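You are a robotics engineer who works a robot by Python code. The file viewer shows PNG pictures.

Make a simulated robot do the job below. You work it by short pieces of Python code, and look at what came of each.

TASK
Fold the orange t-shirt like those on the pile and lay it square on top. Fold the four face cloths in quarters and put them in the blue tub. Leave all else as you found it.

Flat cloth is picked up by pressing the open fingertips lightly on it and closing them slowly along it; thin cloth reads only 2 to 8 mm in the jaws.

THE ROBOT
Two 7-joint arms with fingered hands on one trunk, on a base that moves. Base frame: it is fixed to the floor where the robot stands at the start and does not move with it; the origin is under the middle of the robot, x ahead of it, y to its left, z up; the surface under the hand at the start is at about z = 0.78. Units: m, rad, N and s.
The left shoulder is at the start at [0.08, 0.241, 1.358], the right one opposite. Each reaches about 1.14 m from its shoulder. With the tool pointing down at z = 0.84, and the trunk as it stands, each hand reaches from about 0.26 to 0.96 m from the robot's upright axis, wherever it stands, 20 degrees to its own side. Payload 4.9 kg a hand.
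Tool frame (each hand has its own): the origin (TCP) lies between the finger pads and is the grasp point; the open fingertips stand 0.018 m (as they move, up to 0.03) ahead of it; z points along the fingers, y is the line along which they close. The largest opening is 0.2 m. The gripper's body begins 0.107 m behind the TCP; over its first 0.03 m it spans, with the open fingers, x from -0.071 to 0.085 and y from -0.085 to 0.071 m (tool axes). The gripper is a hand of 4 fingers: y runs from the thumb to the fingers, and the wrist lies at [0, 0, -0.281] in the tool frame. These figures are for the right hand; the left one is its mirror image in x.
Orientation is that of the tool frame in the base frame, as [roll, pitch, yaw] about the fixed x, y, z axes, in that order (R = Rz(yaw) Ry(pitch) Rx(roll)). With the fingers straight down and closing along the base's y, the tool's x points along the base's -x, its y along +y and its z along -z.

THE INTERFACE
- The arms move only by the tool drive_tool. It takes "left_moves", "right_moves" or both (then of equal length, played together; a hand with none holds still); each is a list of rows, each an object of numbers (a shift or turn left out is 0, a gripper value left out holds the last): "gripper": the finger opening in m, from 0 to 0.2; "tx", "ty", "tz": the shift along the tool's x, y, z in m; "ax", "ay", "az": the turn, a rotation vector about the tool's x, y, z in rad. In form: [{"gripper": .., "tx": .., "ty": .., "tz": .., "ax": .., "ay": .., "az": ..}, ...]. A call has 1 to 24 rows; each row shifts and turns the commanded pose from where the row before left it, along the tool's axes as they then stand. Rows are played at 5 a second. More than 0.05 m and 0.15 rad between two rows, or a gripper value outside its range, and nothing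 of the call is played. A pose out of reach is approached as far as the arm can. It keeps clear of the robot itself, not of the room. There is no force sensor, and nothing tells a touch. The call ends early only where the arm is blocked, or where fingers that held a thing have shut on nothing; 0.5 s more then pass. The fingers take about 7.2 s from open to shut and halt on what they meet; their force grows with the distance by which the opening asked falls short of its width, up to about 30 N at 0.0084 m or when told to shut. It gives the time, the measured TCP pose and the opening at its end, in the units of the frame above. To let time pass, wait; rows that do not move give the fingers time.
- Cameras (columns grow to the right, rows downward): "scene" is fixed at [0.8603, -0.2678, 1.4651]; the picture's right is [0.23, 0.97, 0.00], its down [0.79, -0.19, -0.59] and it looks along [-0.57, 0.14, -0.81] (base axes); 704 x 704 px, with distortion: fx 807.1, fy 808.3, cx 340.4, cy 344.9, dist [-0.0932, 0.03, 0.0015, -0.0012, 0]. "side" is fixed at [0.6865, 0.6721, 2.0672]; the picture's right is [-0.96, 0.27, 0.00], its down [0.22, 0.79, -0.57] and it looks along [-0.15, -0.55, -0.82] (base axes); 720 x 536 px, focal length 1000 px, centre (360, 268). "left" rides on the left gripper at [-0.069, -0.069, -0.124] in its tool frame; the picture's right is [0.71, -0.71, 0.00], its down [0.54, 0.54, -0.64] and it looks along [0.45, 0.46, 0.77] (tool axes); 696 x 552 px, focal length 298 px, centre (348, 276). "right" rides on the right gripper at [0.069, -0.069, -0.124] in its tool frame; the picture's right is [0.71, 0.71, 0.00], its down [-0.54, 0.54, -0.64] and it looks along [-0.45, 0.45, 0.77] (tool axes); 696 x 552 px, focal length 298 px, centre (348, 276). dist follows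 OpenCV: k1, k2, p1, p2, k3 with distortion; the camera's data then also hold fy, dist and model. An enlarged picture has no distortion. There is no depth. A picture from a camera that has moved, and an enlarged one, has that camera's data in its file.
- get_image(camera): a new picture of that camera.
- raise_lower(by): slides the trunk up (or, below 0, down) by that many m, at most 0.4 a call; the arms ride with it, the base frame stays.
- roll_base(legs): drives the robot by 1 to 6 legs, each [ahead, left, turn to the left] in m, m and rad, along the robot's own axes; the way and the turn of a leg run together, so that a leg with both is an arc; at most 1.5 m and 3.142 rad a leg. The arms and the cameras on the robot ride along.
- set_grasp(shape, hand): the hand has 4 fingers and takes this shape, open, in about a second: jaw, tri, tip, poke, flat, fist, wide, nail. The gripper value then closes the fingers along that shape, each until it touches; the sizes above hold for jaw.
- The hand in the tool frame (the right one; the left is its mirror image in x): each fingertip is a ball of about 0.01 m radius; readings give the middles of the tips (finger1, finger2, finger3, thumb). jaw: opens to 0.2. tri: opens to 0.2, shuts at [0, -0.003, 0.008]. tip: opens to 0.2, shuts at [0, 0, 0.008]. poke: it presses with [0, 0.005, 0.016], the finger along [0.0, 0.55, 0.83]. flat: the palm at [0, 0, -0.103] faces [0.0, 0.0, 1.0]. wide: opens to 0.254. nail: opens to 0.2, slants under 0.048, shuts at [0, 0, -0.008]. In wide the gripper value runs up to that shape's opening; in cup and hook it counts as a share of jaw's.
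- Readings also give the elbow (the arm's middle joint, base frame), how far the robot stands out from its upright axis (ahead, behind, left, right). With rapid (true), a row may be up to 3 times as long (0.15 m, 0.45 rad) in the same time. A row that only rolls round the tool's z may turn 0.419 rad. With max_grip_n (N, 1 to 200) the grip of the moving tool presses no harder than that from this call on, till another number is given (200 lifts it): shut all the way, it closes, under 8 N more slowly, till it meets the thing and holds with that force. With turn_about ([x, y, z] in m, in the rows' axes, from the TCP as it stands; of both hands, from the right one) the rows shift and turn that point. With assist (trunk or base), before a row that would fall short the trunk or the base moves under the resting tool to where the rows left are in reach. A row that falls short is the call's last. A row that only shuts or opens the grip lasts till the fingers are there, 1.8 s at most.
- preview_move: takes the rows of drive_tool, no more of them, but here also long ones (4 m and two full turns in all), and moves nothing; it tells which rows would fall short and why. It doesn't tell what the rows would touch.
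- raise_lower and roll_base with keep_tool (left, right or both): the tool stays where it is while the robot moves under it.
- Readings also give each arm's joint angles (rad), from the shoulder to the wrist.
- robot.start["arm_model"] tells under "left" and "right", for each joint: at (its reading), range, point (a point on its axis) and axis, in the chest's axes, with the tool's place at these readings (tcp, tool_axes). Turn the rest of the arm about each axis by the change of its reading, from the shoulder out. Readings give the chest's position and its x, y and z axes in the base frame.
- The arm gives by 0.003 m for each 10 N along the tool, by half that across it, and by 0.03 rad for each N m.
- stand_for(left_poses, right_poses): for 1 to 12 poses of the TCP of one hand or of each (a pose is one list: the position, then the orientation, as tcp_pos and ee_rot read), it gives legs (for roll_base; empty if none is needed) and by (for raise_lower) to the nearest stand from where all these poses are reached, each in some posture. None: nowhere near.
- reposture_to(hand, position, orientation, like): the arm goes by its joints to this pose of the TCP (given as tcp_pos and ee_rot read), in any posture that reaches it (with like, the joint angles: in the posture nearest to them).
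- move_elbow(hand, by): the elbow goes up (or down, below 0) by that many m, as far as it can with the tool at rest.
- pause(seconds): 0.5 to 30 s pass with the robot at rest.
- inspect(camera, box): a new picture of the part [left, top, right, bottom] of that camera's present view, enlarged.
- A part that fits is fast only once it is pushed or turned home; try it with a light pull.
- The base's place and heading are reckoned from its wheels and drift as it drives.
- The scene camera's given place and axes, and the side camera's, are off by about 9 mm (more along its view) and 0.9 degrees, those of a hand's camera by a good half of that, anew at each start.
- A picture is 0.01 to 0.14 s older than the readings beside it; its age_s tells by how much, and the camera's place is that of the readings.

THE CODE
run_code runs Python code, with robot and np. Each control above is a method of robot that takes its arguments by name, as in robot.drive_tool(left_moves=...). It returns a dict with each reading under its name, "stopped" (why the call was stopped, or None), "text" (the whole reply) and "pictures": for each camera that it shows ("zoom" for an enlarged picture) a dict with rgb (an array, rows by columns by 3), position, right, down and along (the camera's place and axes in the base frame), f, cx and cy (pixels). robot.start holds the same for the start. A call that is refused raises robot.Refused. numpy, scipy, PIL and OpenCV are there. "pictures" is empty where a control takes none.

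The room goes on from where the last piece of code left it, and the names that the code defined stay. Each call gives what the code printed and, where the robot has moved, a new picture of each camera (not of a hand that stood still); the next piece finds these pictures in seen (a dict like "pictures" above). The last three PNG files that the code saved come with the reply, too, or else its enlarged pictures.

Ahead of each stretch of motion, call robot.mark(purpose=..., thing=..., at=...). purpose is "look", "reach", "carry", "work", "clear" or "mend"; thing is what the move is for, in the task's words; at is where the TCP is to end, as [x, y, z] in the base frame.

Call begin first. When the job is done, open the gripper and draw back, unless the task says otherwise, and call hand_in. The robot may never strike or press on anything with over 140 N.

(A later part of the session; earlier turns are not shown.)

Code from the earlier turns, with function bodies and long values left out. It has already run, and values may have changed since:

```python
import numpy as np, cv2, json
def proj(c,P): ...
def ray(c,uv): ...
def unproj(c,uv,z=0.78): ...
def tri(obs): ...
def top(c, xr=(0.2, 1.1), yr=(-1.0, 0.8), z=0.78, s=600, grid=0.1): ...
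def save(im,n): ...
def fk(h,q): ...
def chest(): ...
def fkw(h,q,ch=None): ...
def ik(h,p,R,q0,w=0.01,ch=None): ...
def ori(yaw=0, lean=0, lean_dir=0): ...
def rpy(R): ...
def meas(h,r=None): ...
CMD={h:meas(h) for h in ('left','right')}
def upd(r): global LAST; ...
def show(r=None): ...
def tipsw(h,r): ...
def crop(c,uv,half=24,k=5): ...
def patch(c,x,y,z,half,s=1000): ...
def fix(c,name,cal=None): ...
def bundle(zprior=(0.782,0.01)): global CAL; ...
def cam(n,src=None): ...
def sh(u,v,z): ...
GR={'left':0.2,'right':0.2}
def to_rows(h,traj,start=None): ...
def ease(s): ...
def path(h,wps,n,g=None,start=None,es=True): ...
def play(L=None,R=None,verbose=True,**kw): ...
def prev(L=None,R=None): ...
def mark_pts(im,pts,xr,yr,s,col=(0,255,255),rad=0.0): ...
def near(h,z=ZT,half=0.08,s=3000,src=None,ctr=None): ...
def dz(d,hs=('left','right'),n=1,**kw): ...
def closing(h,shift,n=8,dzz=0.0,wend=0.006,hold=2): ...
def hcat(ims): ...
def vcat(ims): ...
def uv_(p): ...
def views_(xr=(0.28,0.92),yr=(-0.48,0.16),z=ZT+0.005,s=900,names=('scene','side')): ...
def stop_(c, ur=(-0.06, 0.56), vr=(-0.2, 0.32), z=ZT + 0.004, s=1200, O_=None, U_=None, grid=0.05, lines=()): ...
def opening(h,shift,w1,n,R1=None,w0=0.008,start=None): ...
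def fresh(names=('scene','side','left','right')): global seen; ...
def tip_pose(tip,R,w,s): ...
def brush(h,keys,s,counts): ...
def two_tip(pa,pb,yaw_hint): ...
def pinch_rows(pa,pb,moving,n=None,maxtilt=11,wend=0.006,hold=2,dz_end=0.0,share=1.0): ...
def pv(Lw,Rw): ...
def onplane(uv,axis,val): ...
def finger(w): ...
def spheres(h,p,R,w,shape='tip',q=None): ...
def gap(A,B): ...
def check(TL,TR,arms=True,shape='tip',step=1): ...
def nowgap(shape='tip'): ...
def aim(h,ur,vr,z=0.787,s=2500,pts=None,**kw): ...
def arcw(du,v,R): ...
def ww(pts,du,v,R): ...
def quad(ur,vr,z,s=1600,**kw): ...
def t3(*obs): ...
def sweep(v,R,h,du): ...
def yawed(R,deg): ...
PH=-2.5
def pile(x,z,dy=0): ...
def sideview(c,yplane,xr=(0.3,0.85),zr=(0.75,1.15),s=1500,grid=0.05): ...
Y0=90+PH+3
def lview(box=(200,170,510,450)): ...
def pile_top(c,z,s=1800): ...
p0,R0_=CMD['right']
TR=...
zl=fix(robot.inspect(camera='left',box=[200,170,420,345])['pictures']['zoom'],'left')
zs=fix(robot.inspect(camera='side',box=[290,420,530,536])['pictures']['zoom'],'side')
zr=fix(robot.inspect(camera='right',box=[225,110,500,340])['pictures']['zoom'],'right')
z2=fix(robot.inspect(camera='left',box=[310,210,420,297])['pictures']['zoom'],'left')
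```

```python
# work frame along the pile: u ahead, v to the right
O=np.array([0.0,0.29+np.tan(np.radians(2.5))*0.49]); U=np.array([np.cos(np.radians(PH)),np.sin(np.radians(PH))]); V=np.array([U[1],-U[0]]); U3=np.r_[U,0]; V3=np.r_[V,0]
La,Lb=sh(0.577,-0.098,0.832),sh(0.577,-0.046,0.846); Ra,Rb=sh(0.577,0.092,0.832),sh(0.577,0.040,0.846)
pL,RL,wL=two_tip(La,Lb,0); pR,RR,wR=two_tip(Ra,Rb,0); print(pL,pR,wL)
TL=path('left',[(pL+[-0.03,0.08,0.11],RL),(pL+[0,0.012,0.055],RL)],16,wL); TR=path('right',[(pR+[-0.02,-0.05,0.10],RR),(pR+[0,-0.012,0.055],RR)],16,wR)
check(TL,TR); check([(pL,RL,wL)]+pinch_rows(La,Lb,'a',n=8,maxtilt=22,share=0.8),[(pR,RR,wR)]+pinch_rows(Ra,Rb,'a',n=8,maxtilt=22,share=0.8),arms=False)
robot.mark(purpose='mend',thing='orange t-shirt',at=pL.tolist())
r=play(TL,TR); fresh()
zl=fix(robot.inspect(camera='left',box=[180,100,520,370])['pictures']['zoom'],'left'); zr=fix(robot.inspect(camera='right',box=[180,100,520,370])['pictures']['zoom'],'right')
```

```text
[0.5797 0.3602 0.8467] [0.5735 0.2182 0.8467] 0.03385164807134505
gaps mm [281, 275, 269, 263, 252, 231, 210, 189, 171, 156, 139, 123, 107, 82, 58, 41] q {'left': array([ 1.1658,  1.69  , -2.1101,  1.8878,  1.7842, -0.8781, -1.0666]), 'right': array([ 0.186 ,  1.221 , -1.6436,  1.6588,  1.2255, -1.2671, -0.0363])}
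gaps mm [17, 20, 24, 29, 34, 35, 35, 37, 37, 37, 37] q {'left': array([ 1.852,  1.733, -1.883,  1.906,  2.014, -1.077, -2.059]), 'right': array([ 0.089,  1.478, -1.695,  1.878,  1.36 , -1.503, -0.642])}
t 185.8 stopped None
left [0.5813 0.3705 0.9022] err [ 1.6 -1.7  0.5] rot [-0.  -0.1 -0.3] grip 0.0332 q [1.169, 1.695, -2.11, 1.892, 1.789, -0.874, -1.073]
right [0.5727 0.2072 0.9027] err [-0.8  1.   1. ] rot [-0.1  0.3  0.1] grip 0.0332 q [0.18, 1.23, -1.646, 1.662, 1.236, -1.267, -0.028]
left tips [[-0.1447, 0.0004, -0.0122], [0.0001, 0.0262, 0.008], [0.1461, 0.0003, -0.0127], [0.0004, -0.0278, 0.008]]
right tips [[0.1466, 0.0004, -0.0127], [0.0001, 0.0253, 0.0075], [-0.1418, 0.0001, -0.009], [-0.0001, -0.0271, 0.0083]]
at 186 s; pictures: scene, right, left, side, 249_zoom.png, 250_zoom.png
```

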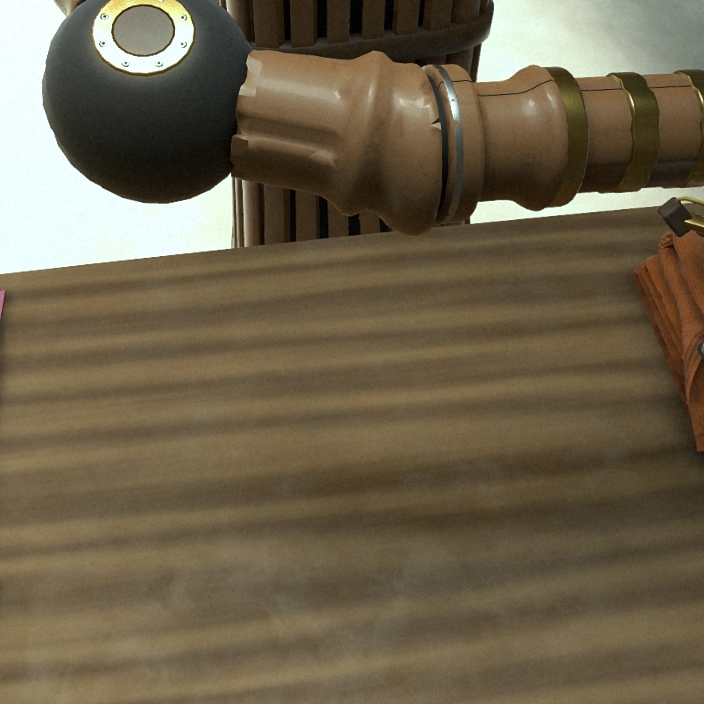

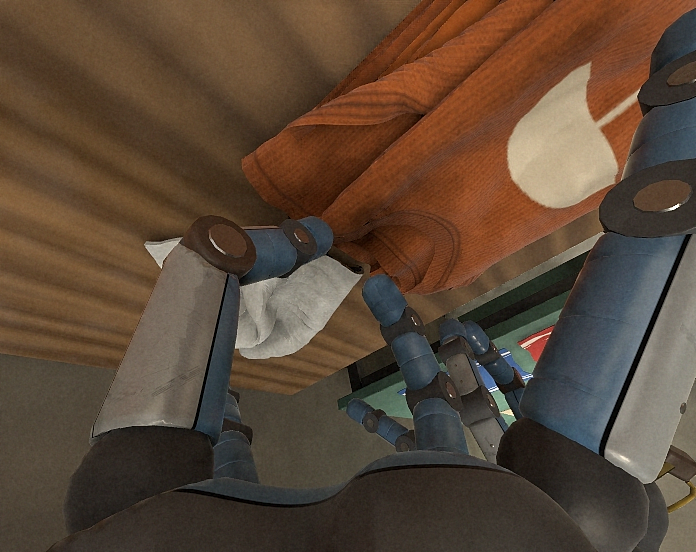

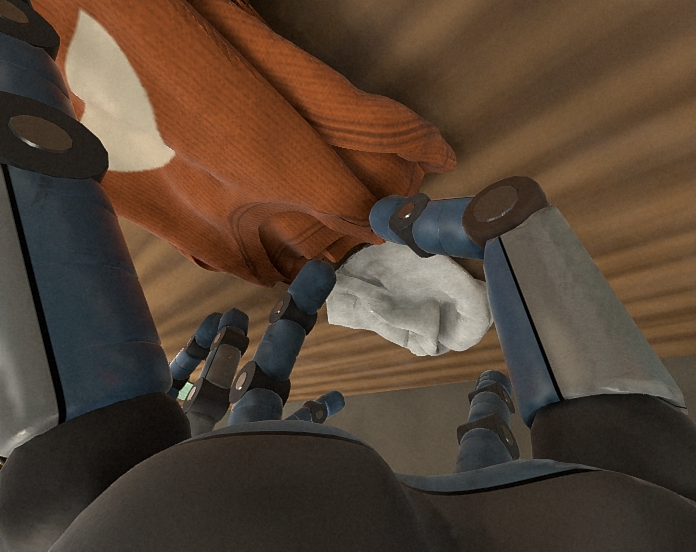

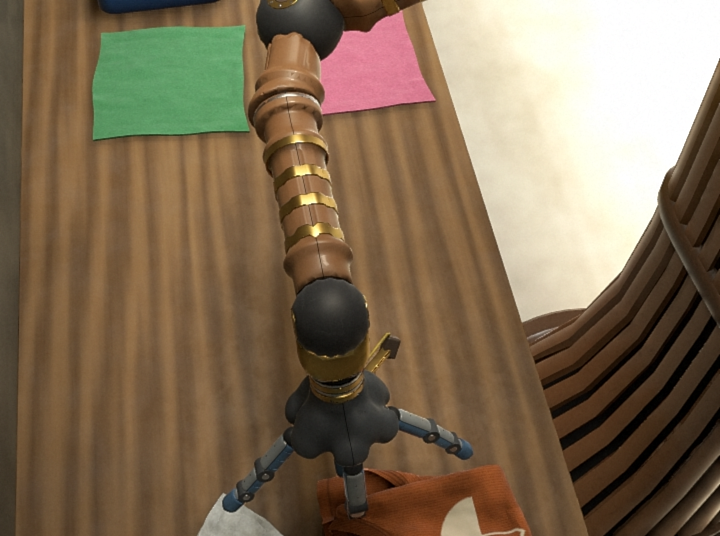

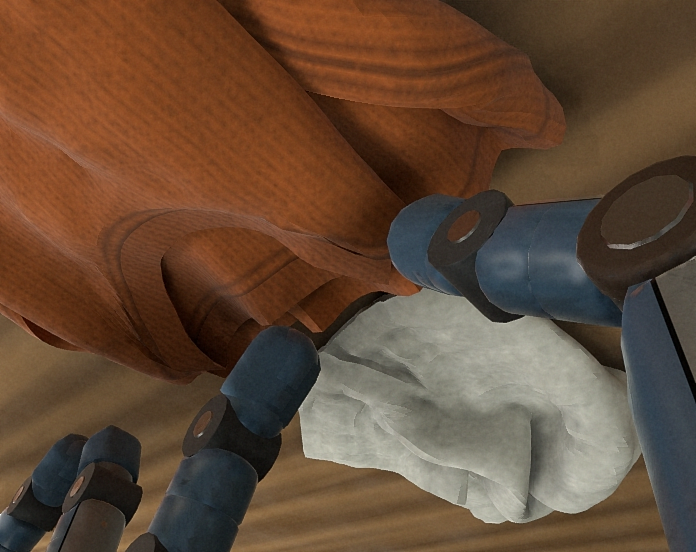

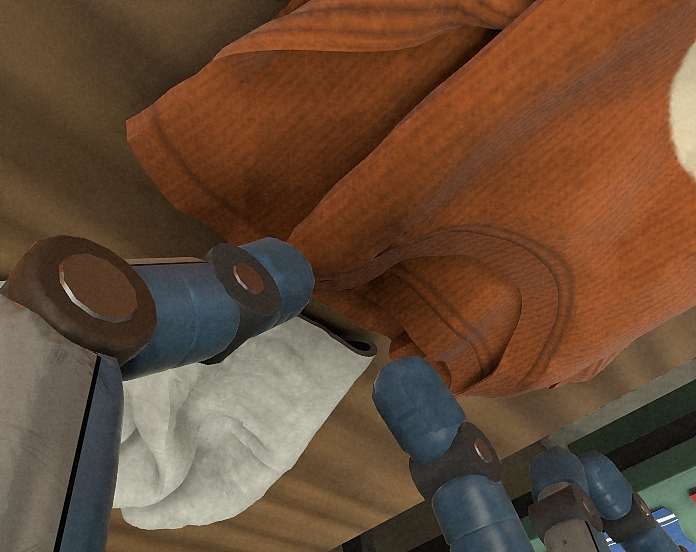

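```python
def heightmap(cams,ur,vr,zs_,s=1500,win=15):
    best=None; stack=[]
    for z in zs_:
        G=[]
        for c in cams:
            im=stop_(c,ur=ur,vr=vr,z=z,s=s,grid=10).astype(np.float32); g=im.mean(2); valid=(im[...,0]>im[...,2]*1.25)&(g>8)
            g=cv2.GaussianBlur(g,(0,0),0.8); g=g-cv2.GaussianBlur(g,(0,0),5); G.append((g,valid.astype(np.float32)))
        num=0;den=0
        for i in range(len(G)):
            for j in range(i+1,len(G)):
                m=G[i][1]*G[j][1]; b=lambda x:cv2.GaussianBlur(x*m,(0,0),win/2)
                n=b(G[i][0]*G[j][0])/np.sqrt(b(G[i][0]**2)*b(G[j][0]**2)+1e-3); wgt=cv2.GaussianBlur(m,(0,0),win/2)
                num=num+n*wgt; den=den+wgt
        stack.append(num/(den+0.3))
    stack=np.array(stack); return np.array(zs_)[stack.argmax(0)],stack.max(0)
im=[stop_(c,ur=(0.46,0.66),vr=(-0.17,0.17),z=0.835,s=2000) for c in (zl,zr)]
for i in im:
    for t in (La,Lb,Ra,Rb):
        u_,v_=uv_(t); cv2.circle(i,(int((0.66-u_)*2000),int((0.17-v_)*2000)),20,(0,255,255),1)
save(hcat(im+[stop_(zs,ur=(0.46,0.66),vr=(-0.17,0.17),z=0.835,s=2000)]),'a.png')
print('neck low',t3((zl,(164,256)),(zr,(516,285))))
print('L collar tip',t3((zl,(420,291)),(zr,(450,392))))
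print('R collar tip',t3((zl,(226,376)),(zr,(312,288))))
```

```text
[ 0.5461 -0.0018  0.8496] [array([0.7, 0.6]), array([ 0.6, -0.6])]
neck low [0.5456 0.2893 0.8496]
[ 0.618  -0.0598  0.8371] [array([ -5.8, -10.5]), array([-4.4,  7.6])]
L collar tip [0.62   0.3442 0.8371]
[0.6053 0.0521 0.8389] [array([-4. , -6.4]), array([-4.9,  8.2])]
R collar tip [0.6024 0.233  0.8389]
at 186 s; pictures: a.png
```

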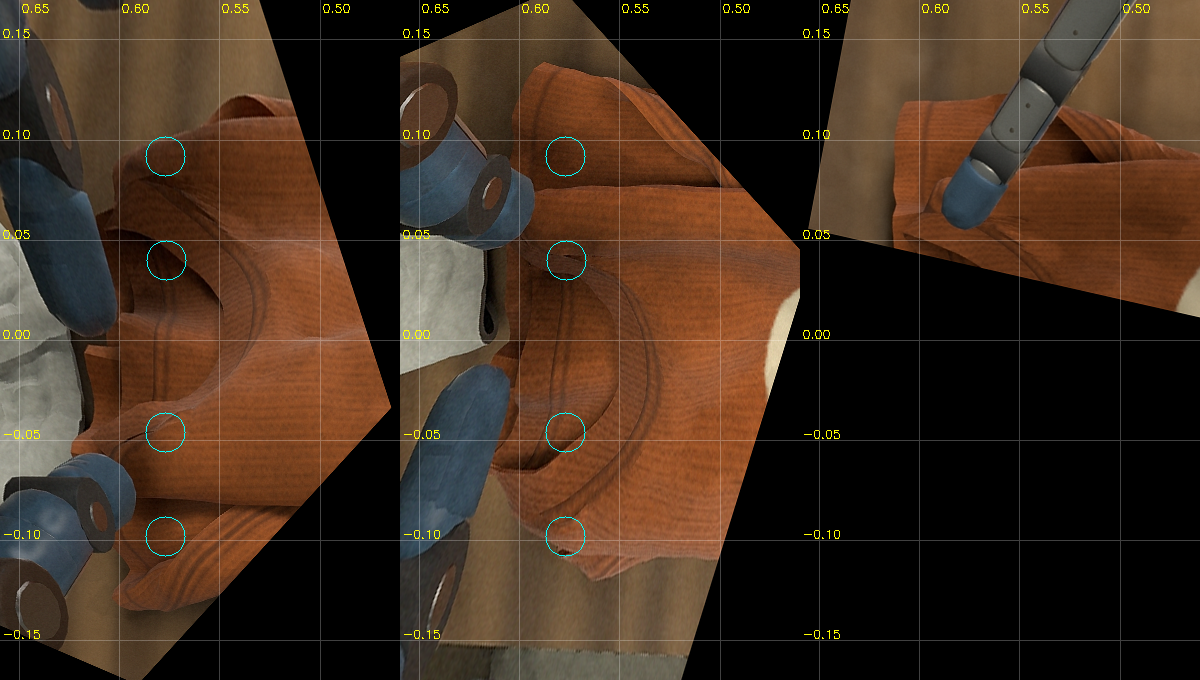

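```python
La,Lb=sh(0.573,-0.093,0.831),sh(0.573,-0.041,0.842); Ra,Rb=sh(0.571,0.091,0.831),sh(0.571,0.039,0.842)
pL,RL,wL=two_tip(La,Lb,0); pR,RR,wR=two_tip(Ra,Rb,0)
TL=path('left',[(pL+[0,0.002,0.02],RL),(pL,RL)],8); TR=path('right',[(pR+[0,-0.002,0.02],RR),(pR,RR)],8)
TL+=pinch_rows(La,Lb,'a',n=8,maxtilt=20,share=0.8); TR+=pinch_rows(Ra,Rb,'a',n=8,maxtilt=20,share=0.8)
if check(TL,TR,arms=False)>=3:
    robot.mark(purpose='mend',thing='orange t-shirt',at=TL[-1][0].tolist())
    r=play(TL,TR)
    a_=robot.inspect(camera='left',box=[230,150,470,340]); b_=robot.inspect(camera='right',box=[230,150,470,340])
```

```text
gaps mm [36, 28, 20, 13, 8, 5, 4, 3, 7, 10, 13, 18, 24, 25, 26, 26, 26, 26] q {'left': array([ 1.169,  1.695, -2.11 ,  1.892,  1.789, -0.874, -1.073]), 'right': array([ 0.18 ,  1.23 , -1.646,  1.662,  1.236, -1.267, -0.028])}
t 190.0 stopped None
left [0.5766 0.347  0.8433] err [ 1.5 -0.8  0.3] rot [ 0.1  0.1 -0.2] grip 0.0208 q [1.157, 1.567, -2.155, 1.82, 1.777, -0.824, -1.134]
right [0.5666 0.2273 0.8444] err [-1.3  0.2  1.4] rot [-0.3  0.2  0.1] grip 0.0198 q [0.18, 1.127, -1.684, 1.604, 1.147, -1.138, -0.065]
left tips [[-0.1174, -0.0001, 0.0053], [0.0, 0.0094, 0.0019], [0.1154, 0.0004, 0.0065], [0.0, -0.0118, 0.0047]]
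right tips [[0.1162, 0.0001, 0.0057], [-0.0001, 0.0085, 0.0022], [-0.117, 0.0002, 0.0059], [0.0006, -0.0123, 0.0045]]
at 190 s; pictures: scene, right, left, side, 253_zoom.png, 254_zoom.png
```

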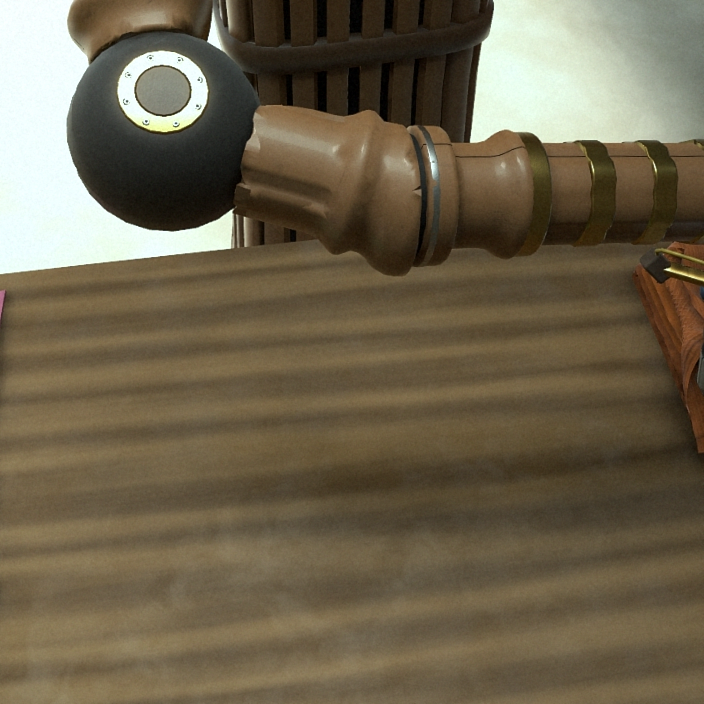

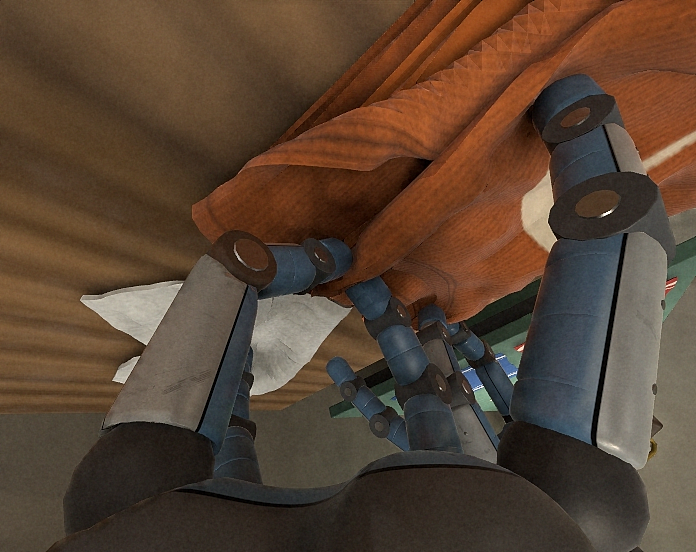

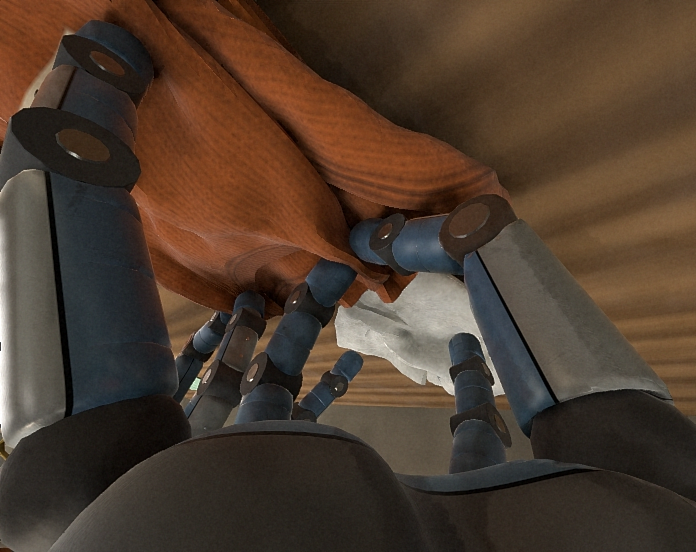

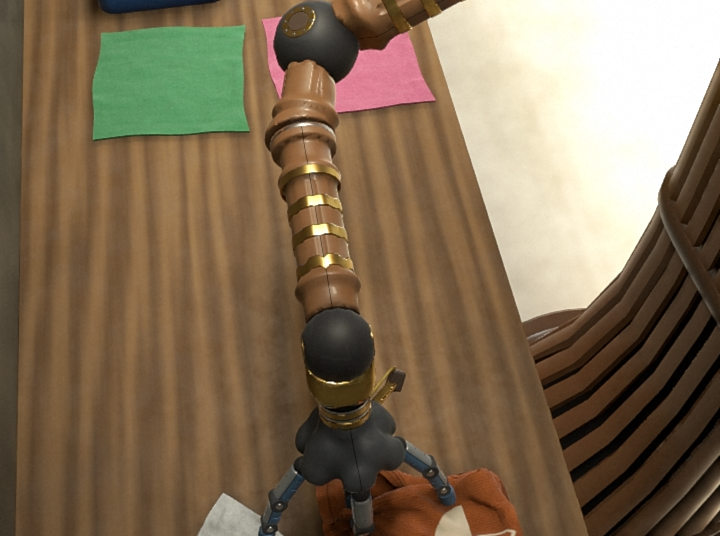

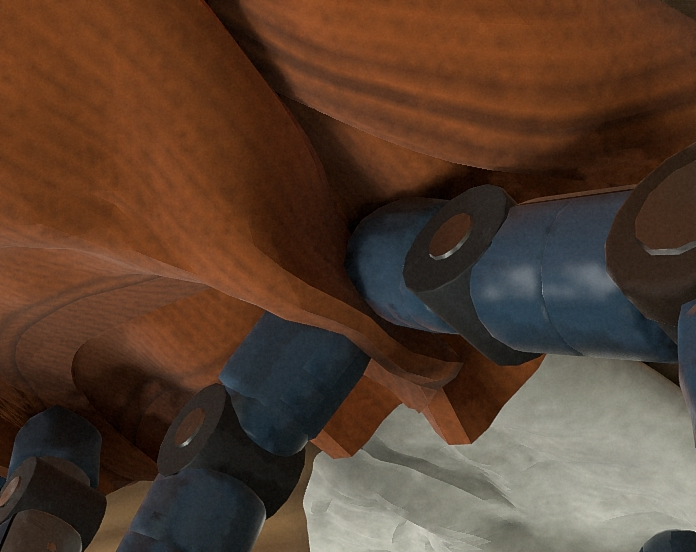

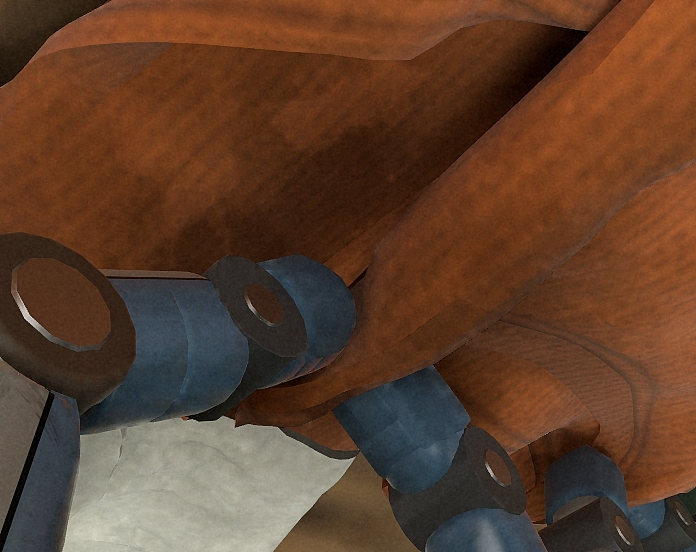

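```python
RL=CMD['left'][1]; RR=CMD['right'][1]
def both(pts,half,RL,RR,n,g=None):
    WL=[(sh(u,v-hf,z),RL) for (u,v,z),hf in zip(pts,half)]; WR=[(sh(u,v+hf,z),RR) for (u,v,z),hf in zip(pts,half)]
    return path('left',WL,n,g),path('right',WR,n,g)
pts=[(0.567,0,0.89),(0.53,0,0.98),(0.50,0,1.10),(0.52,0.01,1.24),(0.56,0.08,1.325),(0.66,0.27,1.33),(0.735,0.38,1.31)]
TL,TR=both(pts,[0.064]+[0.068]*6,RL,RR,34)
check(TL,TR,step=3); prev(TL,TR)
robot.mark(purpose='mend',thing='orange t-shirt',at=TL[-1][0].tolist())
r=play(TL,TR); r=upd(robot.pause(seconds=0.5)); fresh()
```

```text
gaps mm [28, 35, 41, 41, 41, 41, 41, 41, 41, 41, 41, 41] q {'left': array([ 0.4435,  2.0908, -1.7138,  1.4348,  2.3316, -1.2485, -0.7193]), 'right': array([ 0.7005,  1.5162, -1.0109,  1.5755,  1.7376, -1.8462, -0.5917])}
every row is in reach
left fingertips at the last pose, as now bent (base frame): [[0.603, -0.031, 1.304], [0.72, -0.043, 1.311], [0.835, -0.041, 1.305], [0.721, -0.024, 1.302]]
right fingertips at the last pose, as now bent (base frame): [[0.598, -0.16, 1.305], [0.714, -0.158, 1.312], [0.83, -0.17, 1.305], [0.713, -0.177, 1.303]]
t 199.5 stopped None
left [ 0.7205 -0.0351  1.3102] err [-0.2 -2.7  0.2] rot [ 0.2 -0.  -0.2] grip 0.0208 q [0.454, 1.885, -1.454, 1.447, 2.059, -1.428, -0.583]
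right [ 0.7139 -0.1671  1.3107] err [-0.9  1.1  0.7] rot [-0.2  0.1  0.1] grip 0.0195 q [0.742, 1.6, -1.11, 1.587, 1.826, -1.751, -0.599]
left tips [[-0.1157, 0.0, 0.0069], [0.0, 0.0094, 0.0019], [0.1154, 0.0004, 0.0065], [0.0, -0.0118, 0.0047]]
right tips [[0.1162, 0.0001, 0.0057], [0.0006, 0.0092, 0.0023], [-0.1155, -0.0002, 0.0061], [0.0006, -0.0123, 0.0045]]
at 201 s; pictures: scene, right, left, side
```

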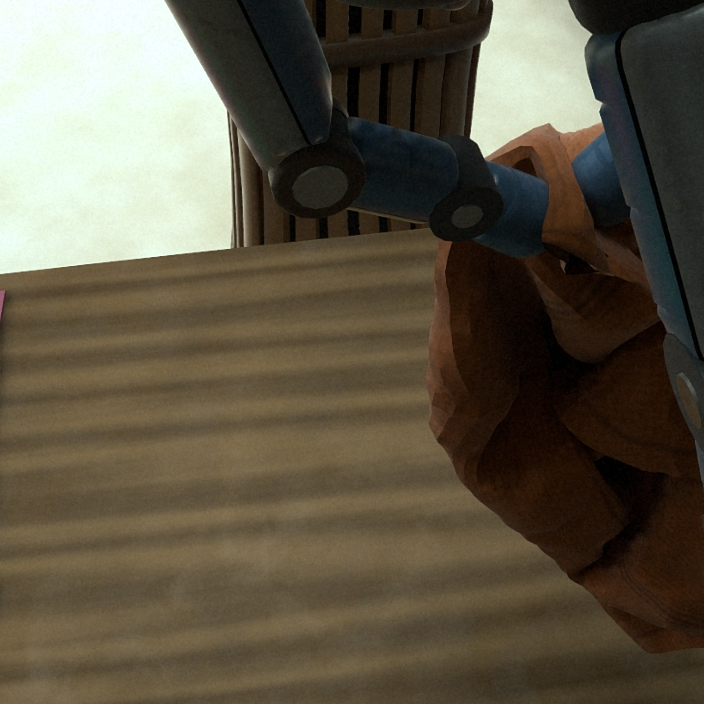

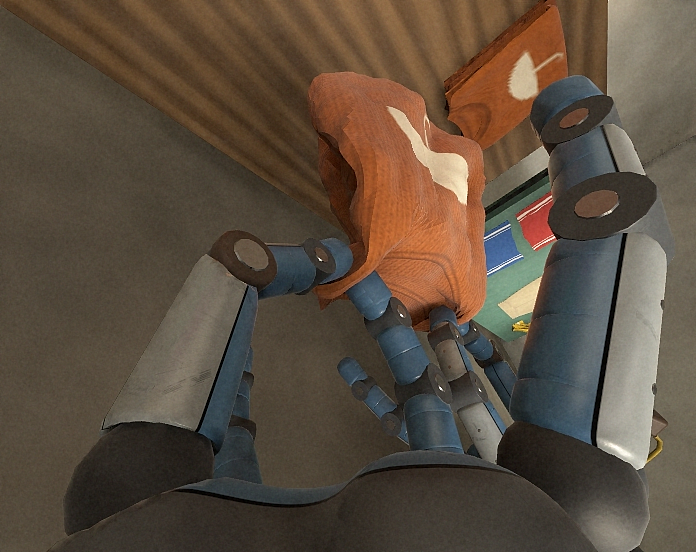

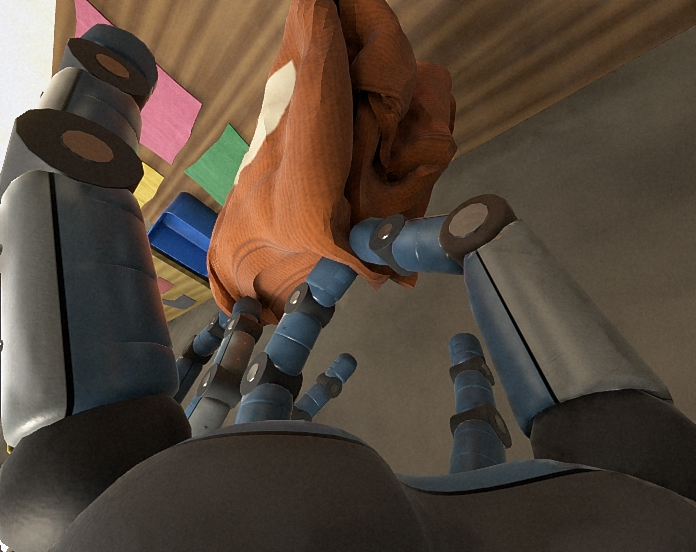

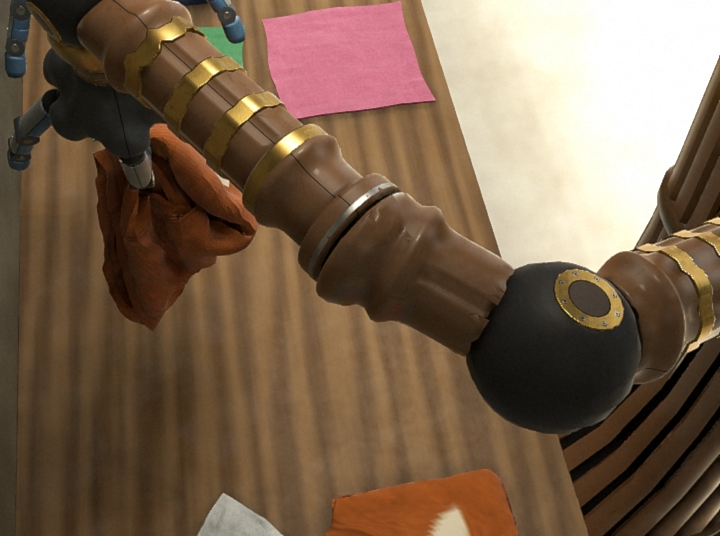

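```python
zq=robot.inspect(camera='left',box=[110,160,260,320])['pictures']['zoom']
pts=[(0.715,0.38,1.22),(0.63,0.38,1.10),(0.52,0.38,0.98),(0.41,0.38,0.88),(0.350,0.38,0.838)]
TL,TR=both(pts,[0.068]*5,RL,RR,24)
check(TL,TR,step=3); prev(TL,TR)
robot.mark(purpose='mend',thing='orange t-shirt',at=TL[-1][0].tolist())
r=play(TL,TR); fresh()
save(hcat([top(cam(n),(0.25,0.9),(-0.35,0.15),0.79,1100,0.05) for n in ('scene','side')]),'a.png'); save(zq['rgb'],'b.png')
```

```text
gaps mm [41, 41, 41, 41, 41, 41, 41, 41, 41] q {'left': array([ 0.6617,  1.2616, -2.2089,  2.3768,  0.7862, -1.0624,  0.3006]), 'right': array([ 1.5169,  1.0597, -2.2912,  2.4903,  0.8462, -1.2855, -0.3923])}
every row is in reach
left fingertips at the last pose, as now bent (base frame): [[0.221, -0.013, 0.831], [0.337, -0.026, 0.839], [0.452, -0.024, 0.832], [0.337, -0.007, 0.829]]
right fingertips at the last pose, as now bent (base frame): [[0.213, -0.143, 0.834], [0.329, -0.14, 0.84], [0.445, -0.153, 0.834], [0.328, -0.16, 0.832]]
t 206.7 stopped None
left [ 0.3373 -0.0162  0.8375] err [ 1.2 -0.6 -0.5] rot [ 0.2 -0.  -0.2] grip 0.0208 q [0.62, 1.318, -2.232, 2.374, 0.78, -1.009, 0.356]
right [ 0.3281 -0.1495  0.8403] err [-2.   1.9  2.3] rot [-0.1  0.1  0.1] grip 0.0195 q [1.52, 1.042, -2.288, 2.498, 0.84, -1.312, -0.391]
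left tips [[-0.1157, 0.0, 0.0069], [0.0, 0.0094, 0.0019], [0.1154, 0.0004, 0.0065], [0.0, -0.0118, 0.0047]]
right tips [[0.1162, 0.0001, 0.0057], [0.0006, 0.0092, 0.0023], [-0.1155, -0.0002, 0.0061], [0.0006, -0.0123, 0.0045]]
at 207 s; pictures: scene, right, left, side, a.png, b.png
```

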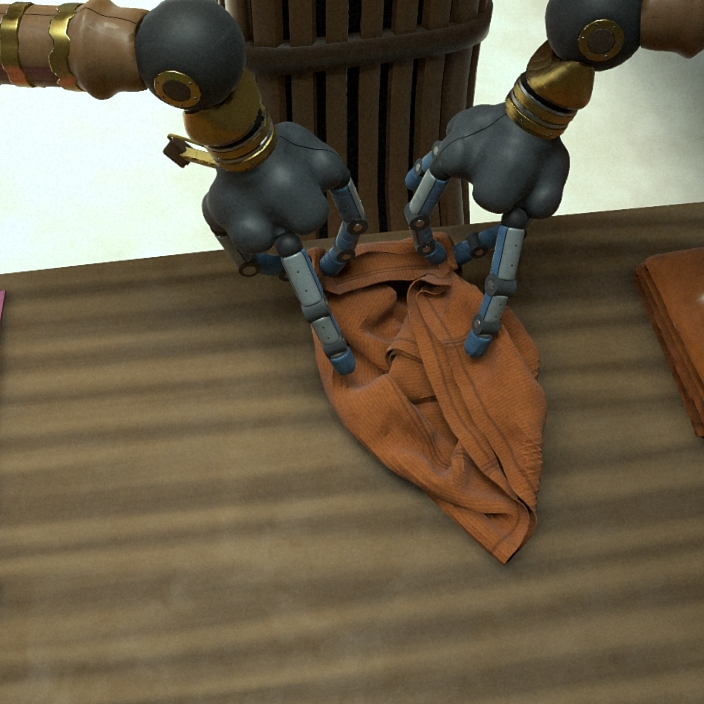

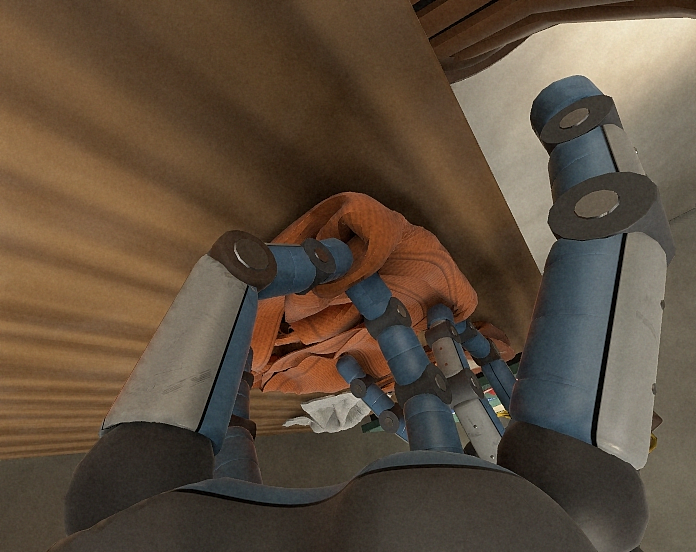

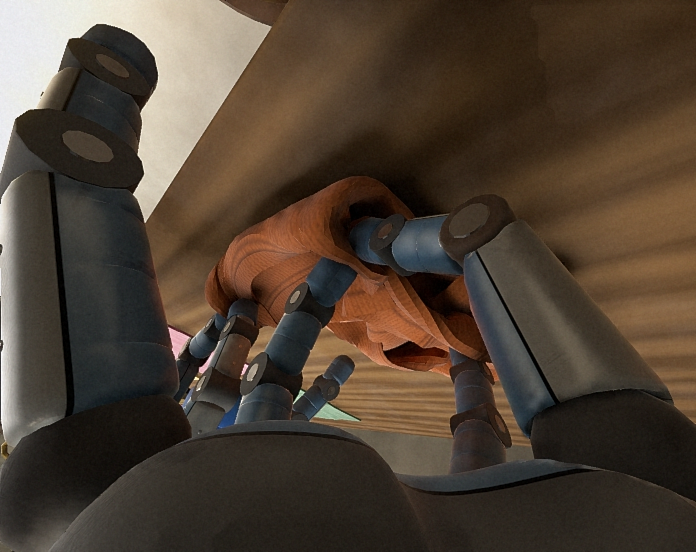

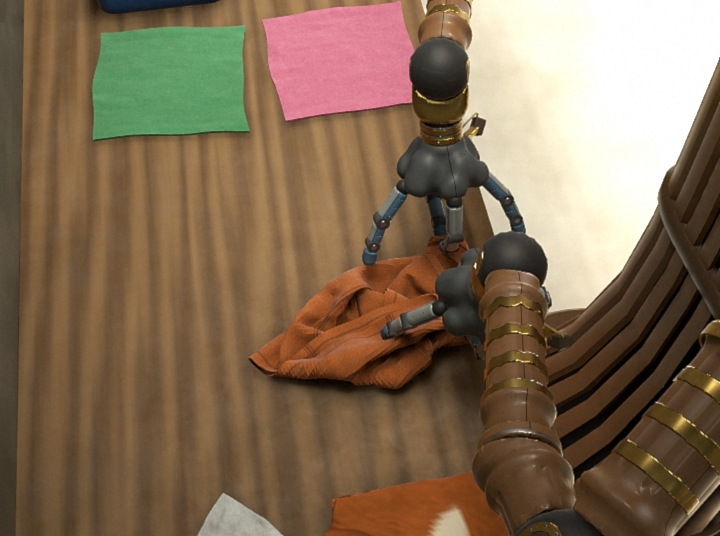

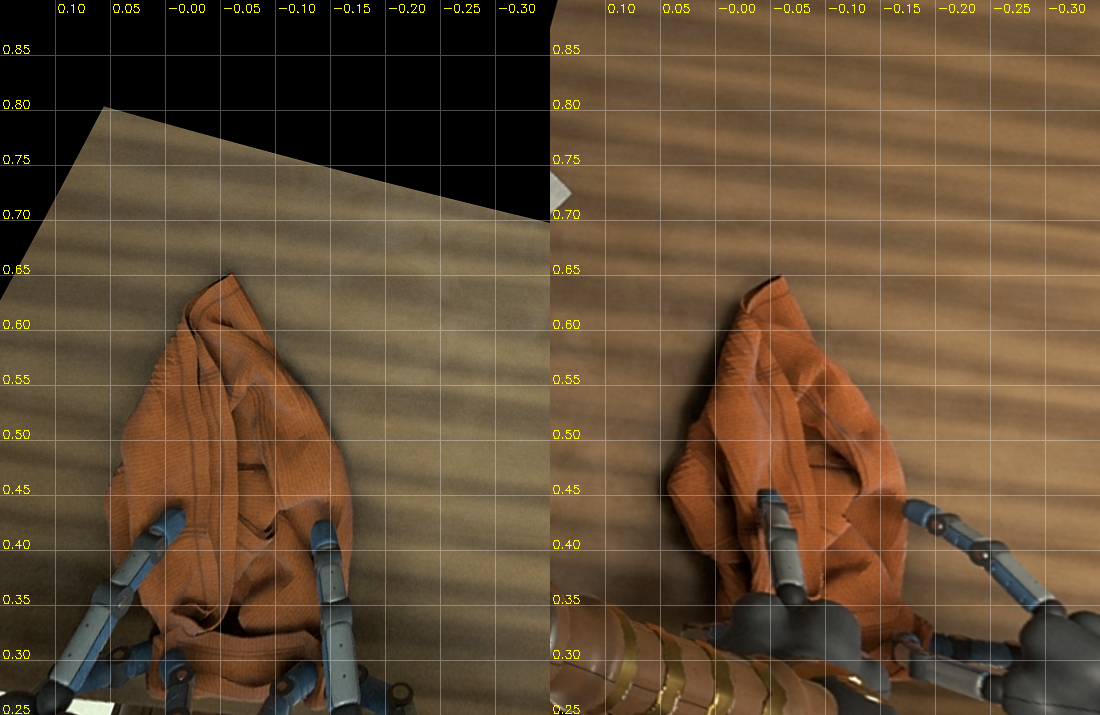

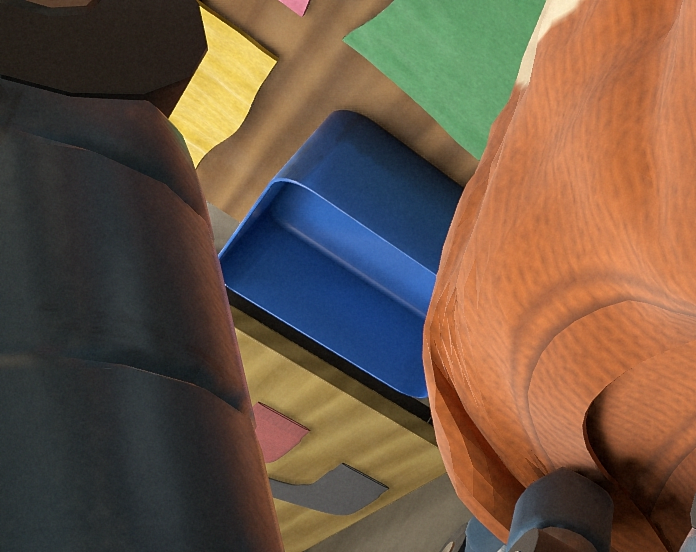

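```python
a_=robot.inspect(camera='scene',box=[270,215,590,575]); b_=robot.inspect(camera='left',box=[270,165,500,385]); c_=robot.inspect(camera='scene',box=[370,220,510,360])
```

```text
at 208 s; pictures: 273_zoom.png, 274_zoom.png, 275_zoom.png
```

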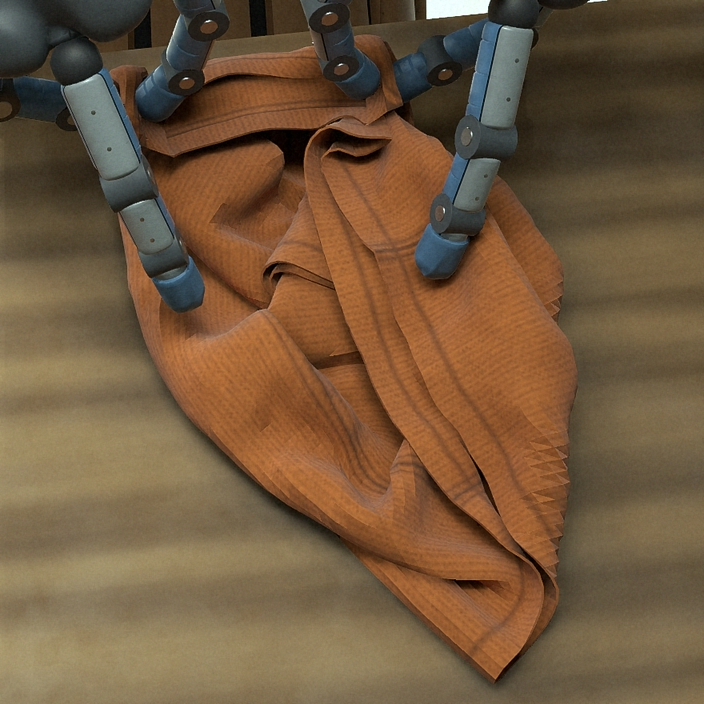

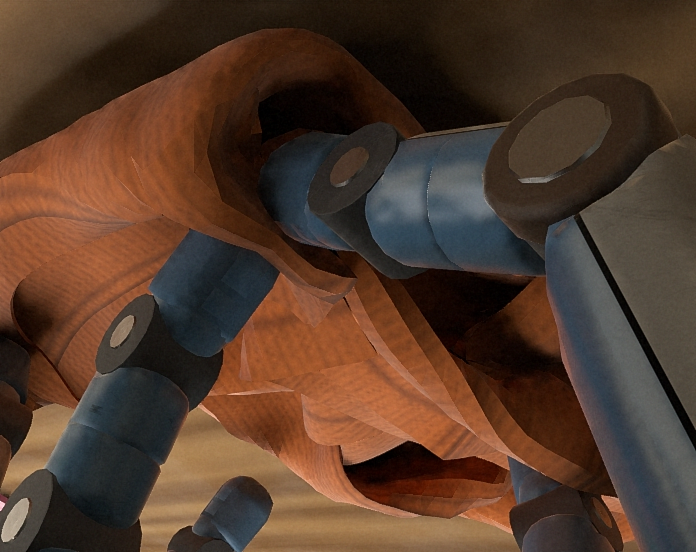

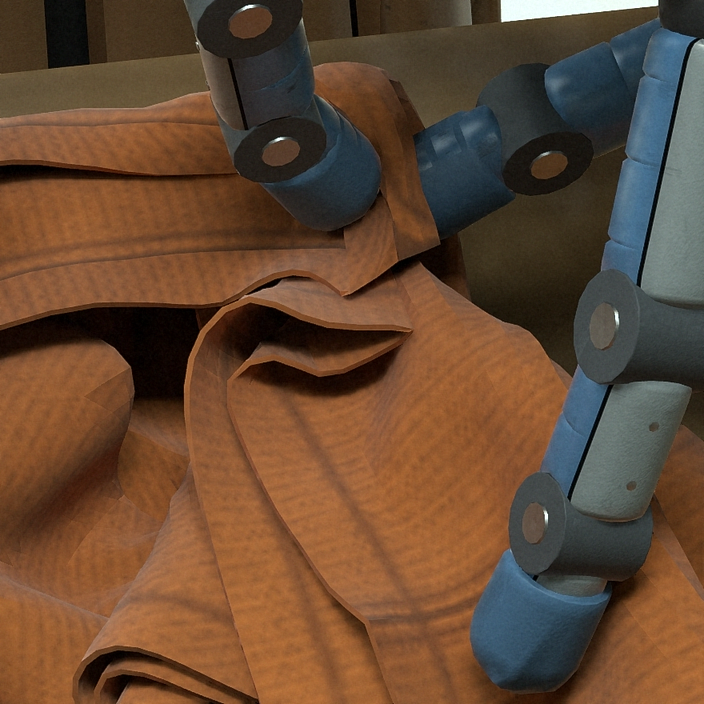

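```python
TL=opening('left',-V3*0.012+[0,0,0.0],0.036,6); TR=opening('right',V3*0.012+[0,0,0.0],0.036,6)
TL+=path('left',[(TL[-1][0]+[0,0.01,0.04],RL),(np.array([0.36,0.07,0.93]),ori(-150))],14,start=TL[-1][:2])
TR+=path('right',[(TR[-1][0]+[0.0,-0.01,0.045],RR),(np.array([0.48,-0.18,0.91]),ori(15)),(np.array([0.62,-0.13,0.88]),ori(40))],14,start=TR[-1][:2])
check(TL,TR,step=2); prev(TL,TR)
robot.mark(purpose='mend',thing='orange t-shirt',at=TR[-1][0].tolist())
r=play(TL,TR); fresh()
zl=fix(robot.inspect(camera='left',box=[160,60,520,345])['pictures']['zoom'],'left'); zc=fix(robot.inspect(camera='scene',box=[290,215,570,495])['pictures']['zoom'],'scene')
```

```text
gaps mm [39, 41, 43, 50, 64, 70, 105, 141, 165, 182, 187] q {'left': array([ 0.6016,  1.4671, -1.9878,  2.4761,  1.175 , -1.4036,  0.8832]), 'right': array([ 0.7265,  1.2678, -1.7728,  1.8456,  1.2234, -1.4663, -1.1007])}
right hand would fall short: row 9 (row 9: joint 4 at its end (1 is at the shoulder); short by 0.009 m and 0.017 rad; another posture of the arm reaches the last pose; with assist the robot looks for a place from which the rows are in reach)
left fingertips at the last pose, as now bent (base frame): [[0.26, 0.011, 0.923], [0.365, 0.061, 0.927], [0.461, 0.126, 0.924], [0.355, 0.08, 0.925]]
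right fingertips at the last pose, as now bent (base frame): [[0.53, -0.203, 0.875], [0.613, -0.122, 0.878], [0.708, -0.054, 0.875], [0.626, -0.138, 0.877]]
!! clock: 209.8
left_tcp_pos: [0.3381, 0.0059, 0.8772]
left_ee_rot: [2.796, -0.002, -0.047]
left_grip_width: 0.035
left_shape: tip
left_fingertips: [[-0.1457, -0.0006, -0.0124], [-0.0004, 0.0282, 0.0085], [0.1455, -0.0001, -0.0138], [-0.0003, -0.0275, 0.0086]]
left_joint angles: [0.672, 1.396, -2.192, 2.459, 0.846, -1.014, 0.342]
left_elbow: [0.442, 0.486, 1.257]
right_tcp_pos: [0.3296, -0.171, 0.8796]
right_ee_rot: [2.796, -0.002, 3.1]
right_grip_width: 0.0357
right_shape: tip
right_fingertips: [[0.146, -0.0006, -0.0129], [-0.0004, 0.0283, 0.0081], [-0.1466, -0.0001, -0.0131], [0.0003, -0.0282, 0.0077]]
right_joint angles: [1.546, 1.105, -2.203, 2.562, 0.942, -1.339, -0.403]
right_elbow: [0.123, -0.628, 1.136]
right hand out of reach, approached as far as the arm can: row 9 (row 9: joint 4 at its end (1 is at the shoulder); short by 0.009 m and 0.017 rad)
left joints allow a turn about the tool's z of: [4.189, -3.665]
right joints allow a turn about the tool's z of: [3.665, -3.491]
trunk travel left (down, up): [-0.376, 0.464]
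robot x, y, heading: [0.0017, -0.0002, -0.003]
stands out: [0.53, 0.3, 0.57, 0.71]
chest position: [0.0019, -0.0005, 1.3596]
chest axes: [[1.0, 0.0, -0.0014], [0.0, 1.0, 0.0003], [0.0014, -0.0003, 1.0]]
t 209.8 stopped None
left [0.3381 0.0059 0.8772] err [-21.9 -64.1 -52.8] rot [-19.5  -4.8 -32.4] grip 0.035 q [0.672, 1.396, -2.192, 2.459, 0.846, -1.014, 0.342]
right [ 0.3296 -0.171   0.8796] err [-290.4  -41.    -0.4] rot [ 19.1   6.6 -42. ] grip 0.0357 q [1.546, 1.105, -2.203, 2.562, 0.942, -1.339, -0.403]
Traceback (most recent call last):
  File "code82", line 7, in <module>
    r=play(TL,TR); fresh()
  File "code14", line 41, in play
    print('!!',r['text']); show(); raise RuntimeError('stopped')
                                   ^^^^^^^^^^^^^^^^^^^^^^^^^^^^^
RuntimeError: stopped
at 210 s; pictures: scene, right, left, side
```

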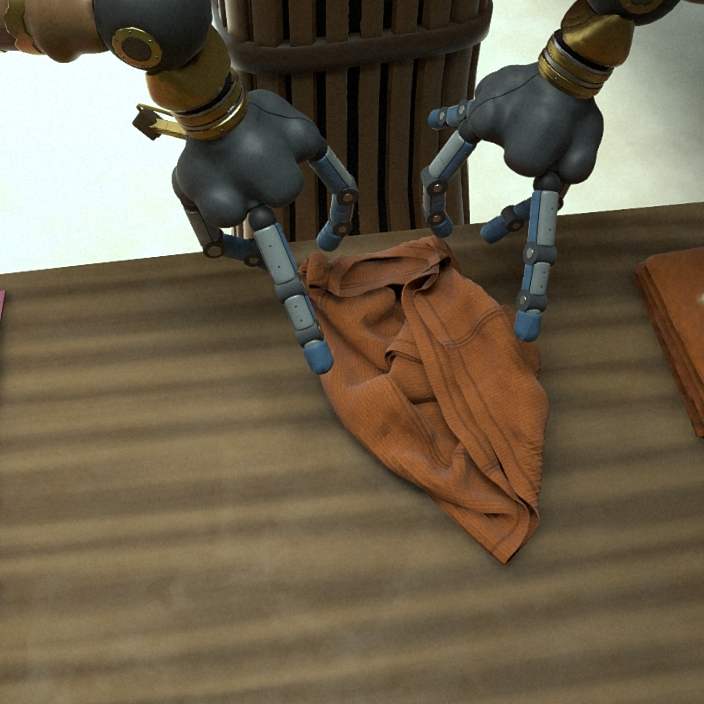

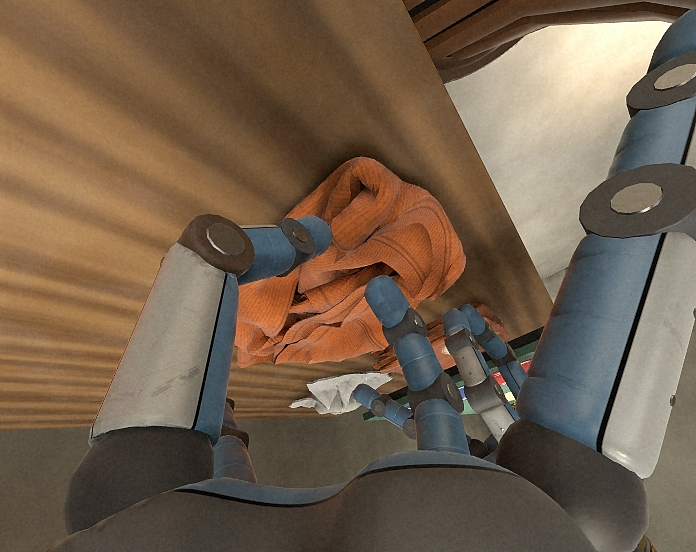

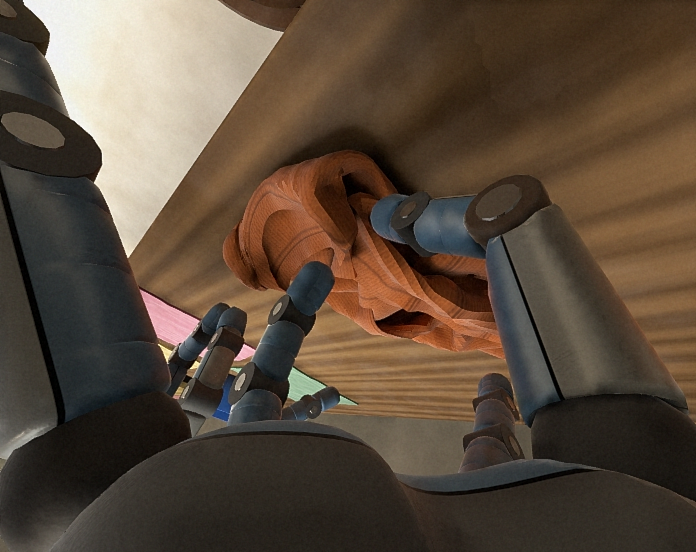

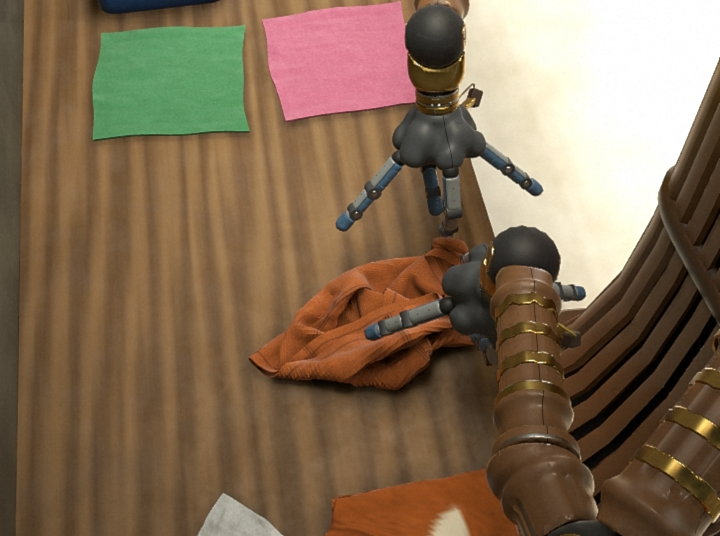

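```python
import inspect as _insp
try:
    print(CMD)
    print(GR)
    print(meas('left'), meas('right'))
except Exception as e:
    print('err',e)
```

```text
{'left': (array([0.36, 0.07, 0.93]), array([[ 0.866,  0.5  ,  0.   ],
       [ 0.5  , -0.866,  0.   ],
       [ 0.   ,  0.   , -1.   ]])), 'right': (array([ 0.62, -0.13,  0.88]), array([[-0.766 , -0.6428,  0.    ],
       [-0.6428,  0.766 ,  0.    ],
       [-0.    ,  0.    , -1.    ]]))}
{'left': 0.036, 'right': 0.036}
(array([0.3381, 0.0059, 0.8772]), array([[ 0.9989, -0.0449, -0.014 ],
       [-0.047 , -0.9398, -0.3385],
       [ 0.002 ,  0.3388, -0.9409]])) (array([ 0.3296, -0.171 ,  0.8796]), array([[-0.9991,  0.0398,  0.0122],
       [ 0.0416,  0.94  ,  0.3385],
       [ 0.002 ,  0.3388, -0.9409]]))
at 210 s; pictures: none, as the robot has not moved
```

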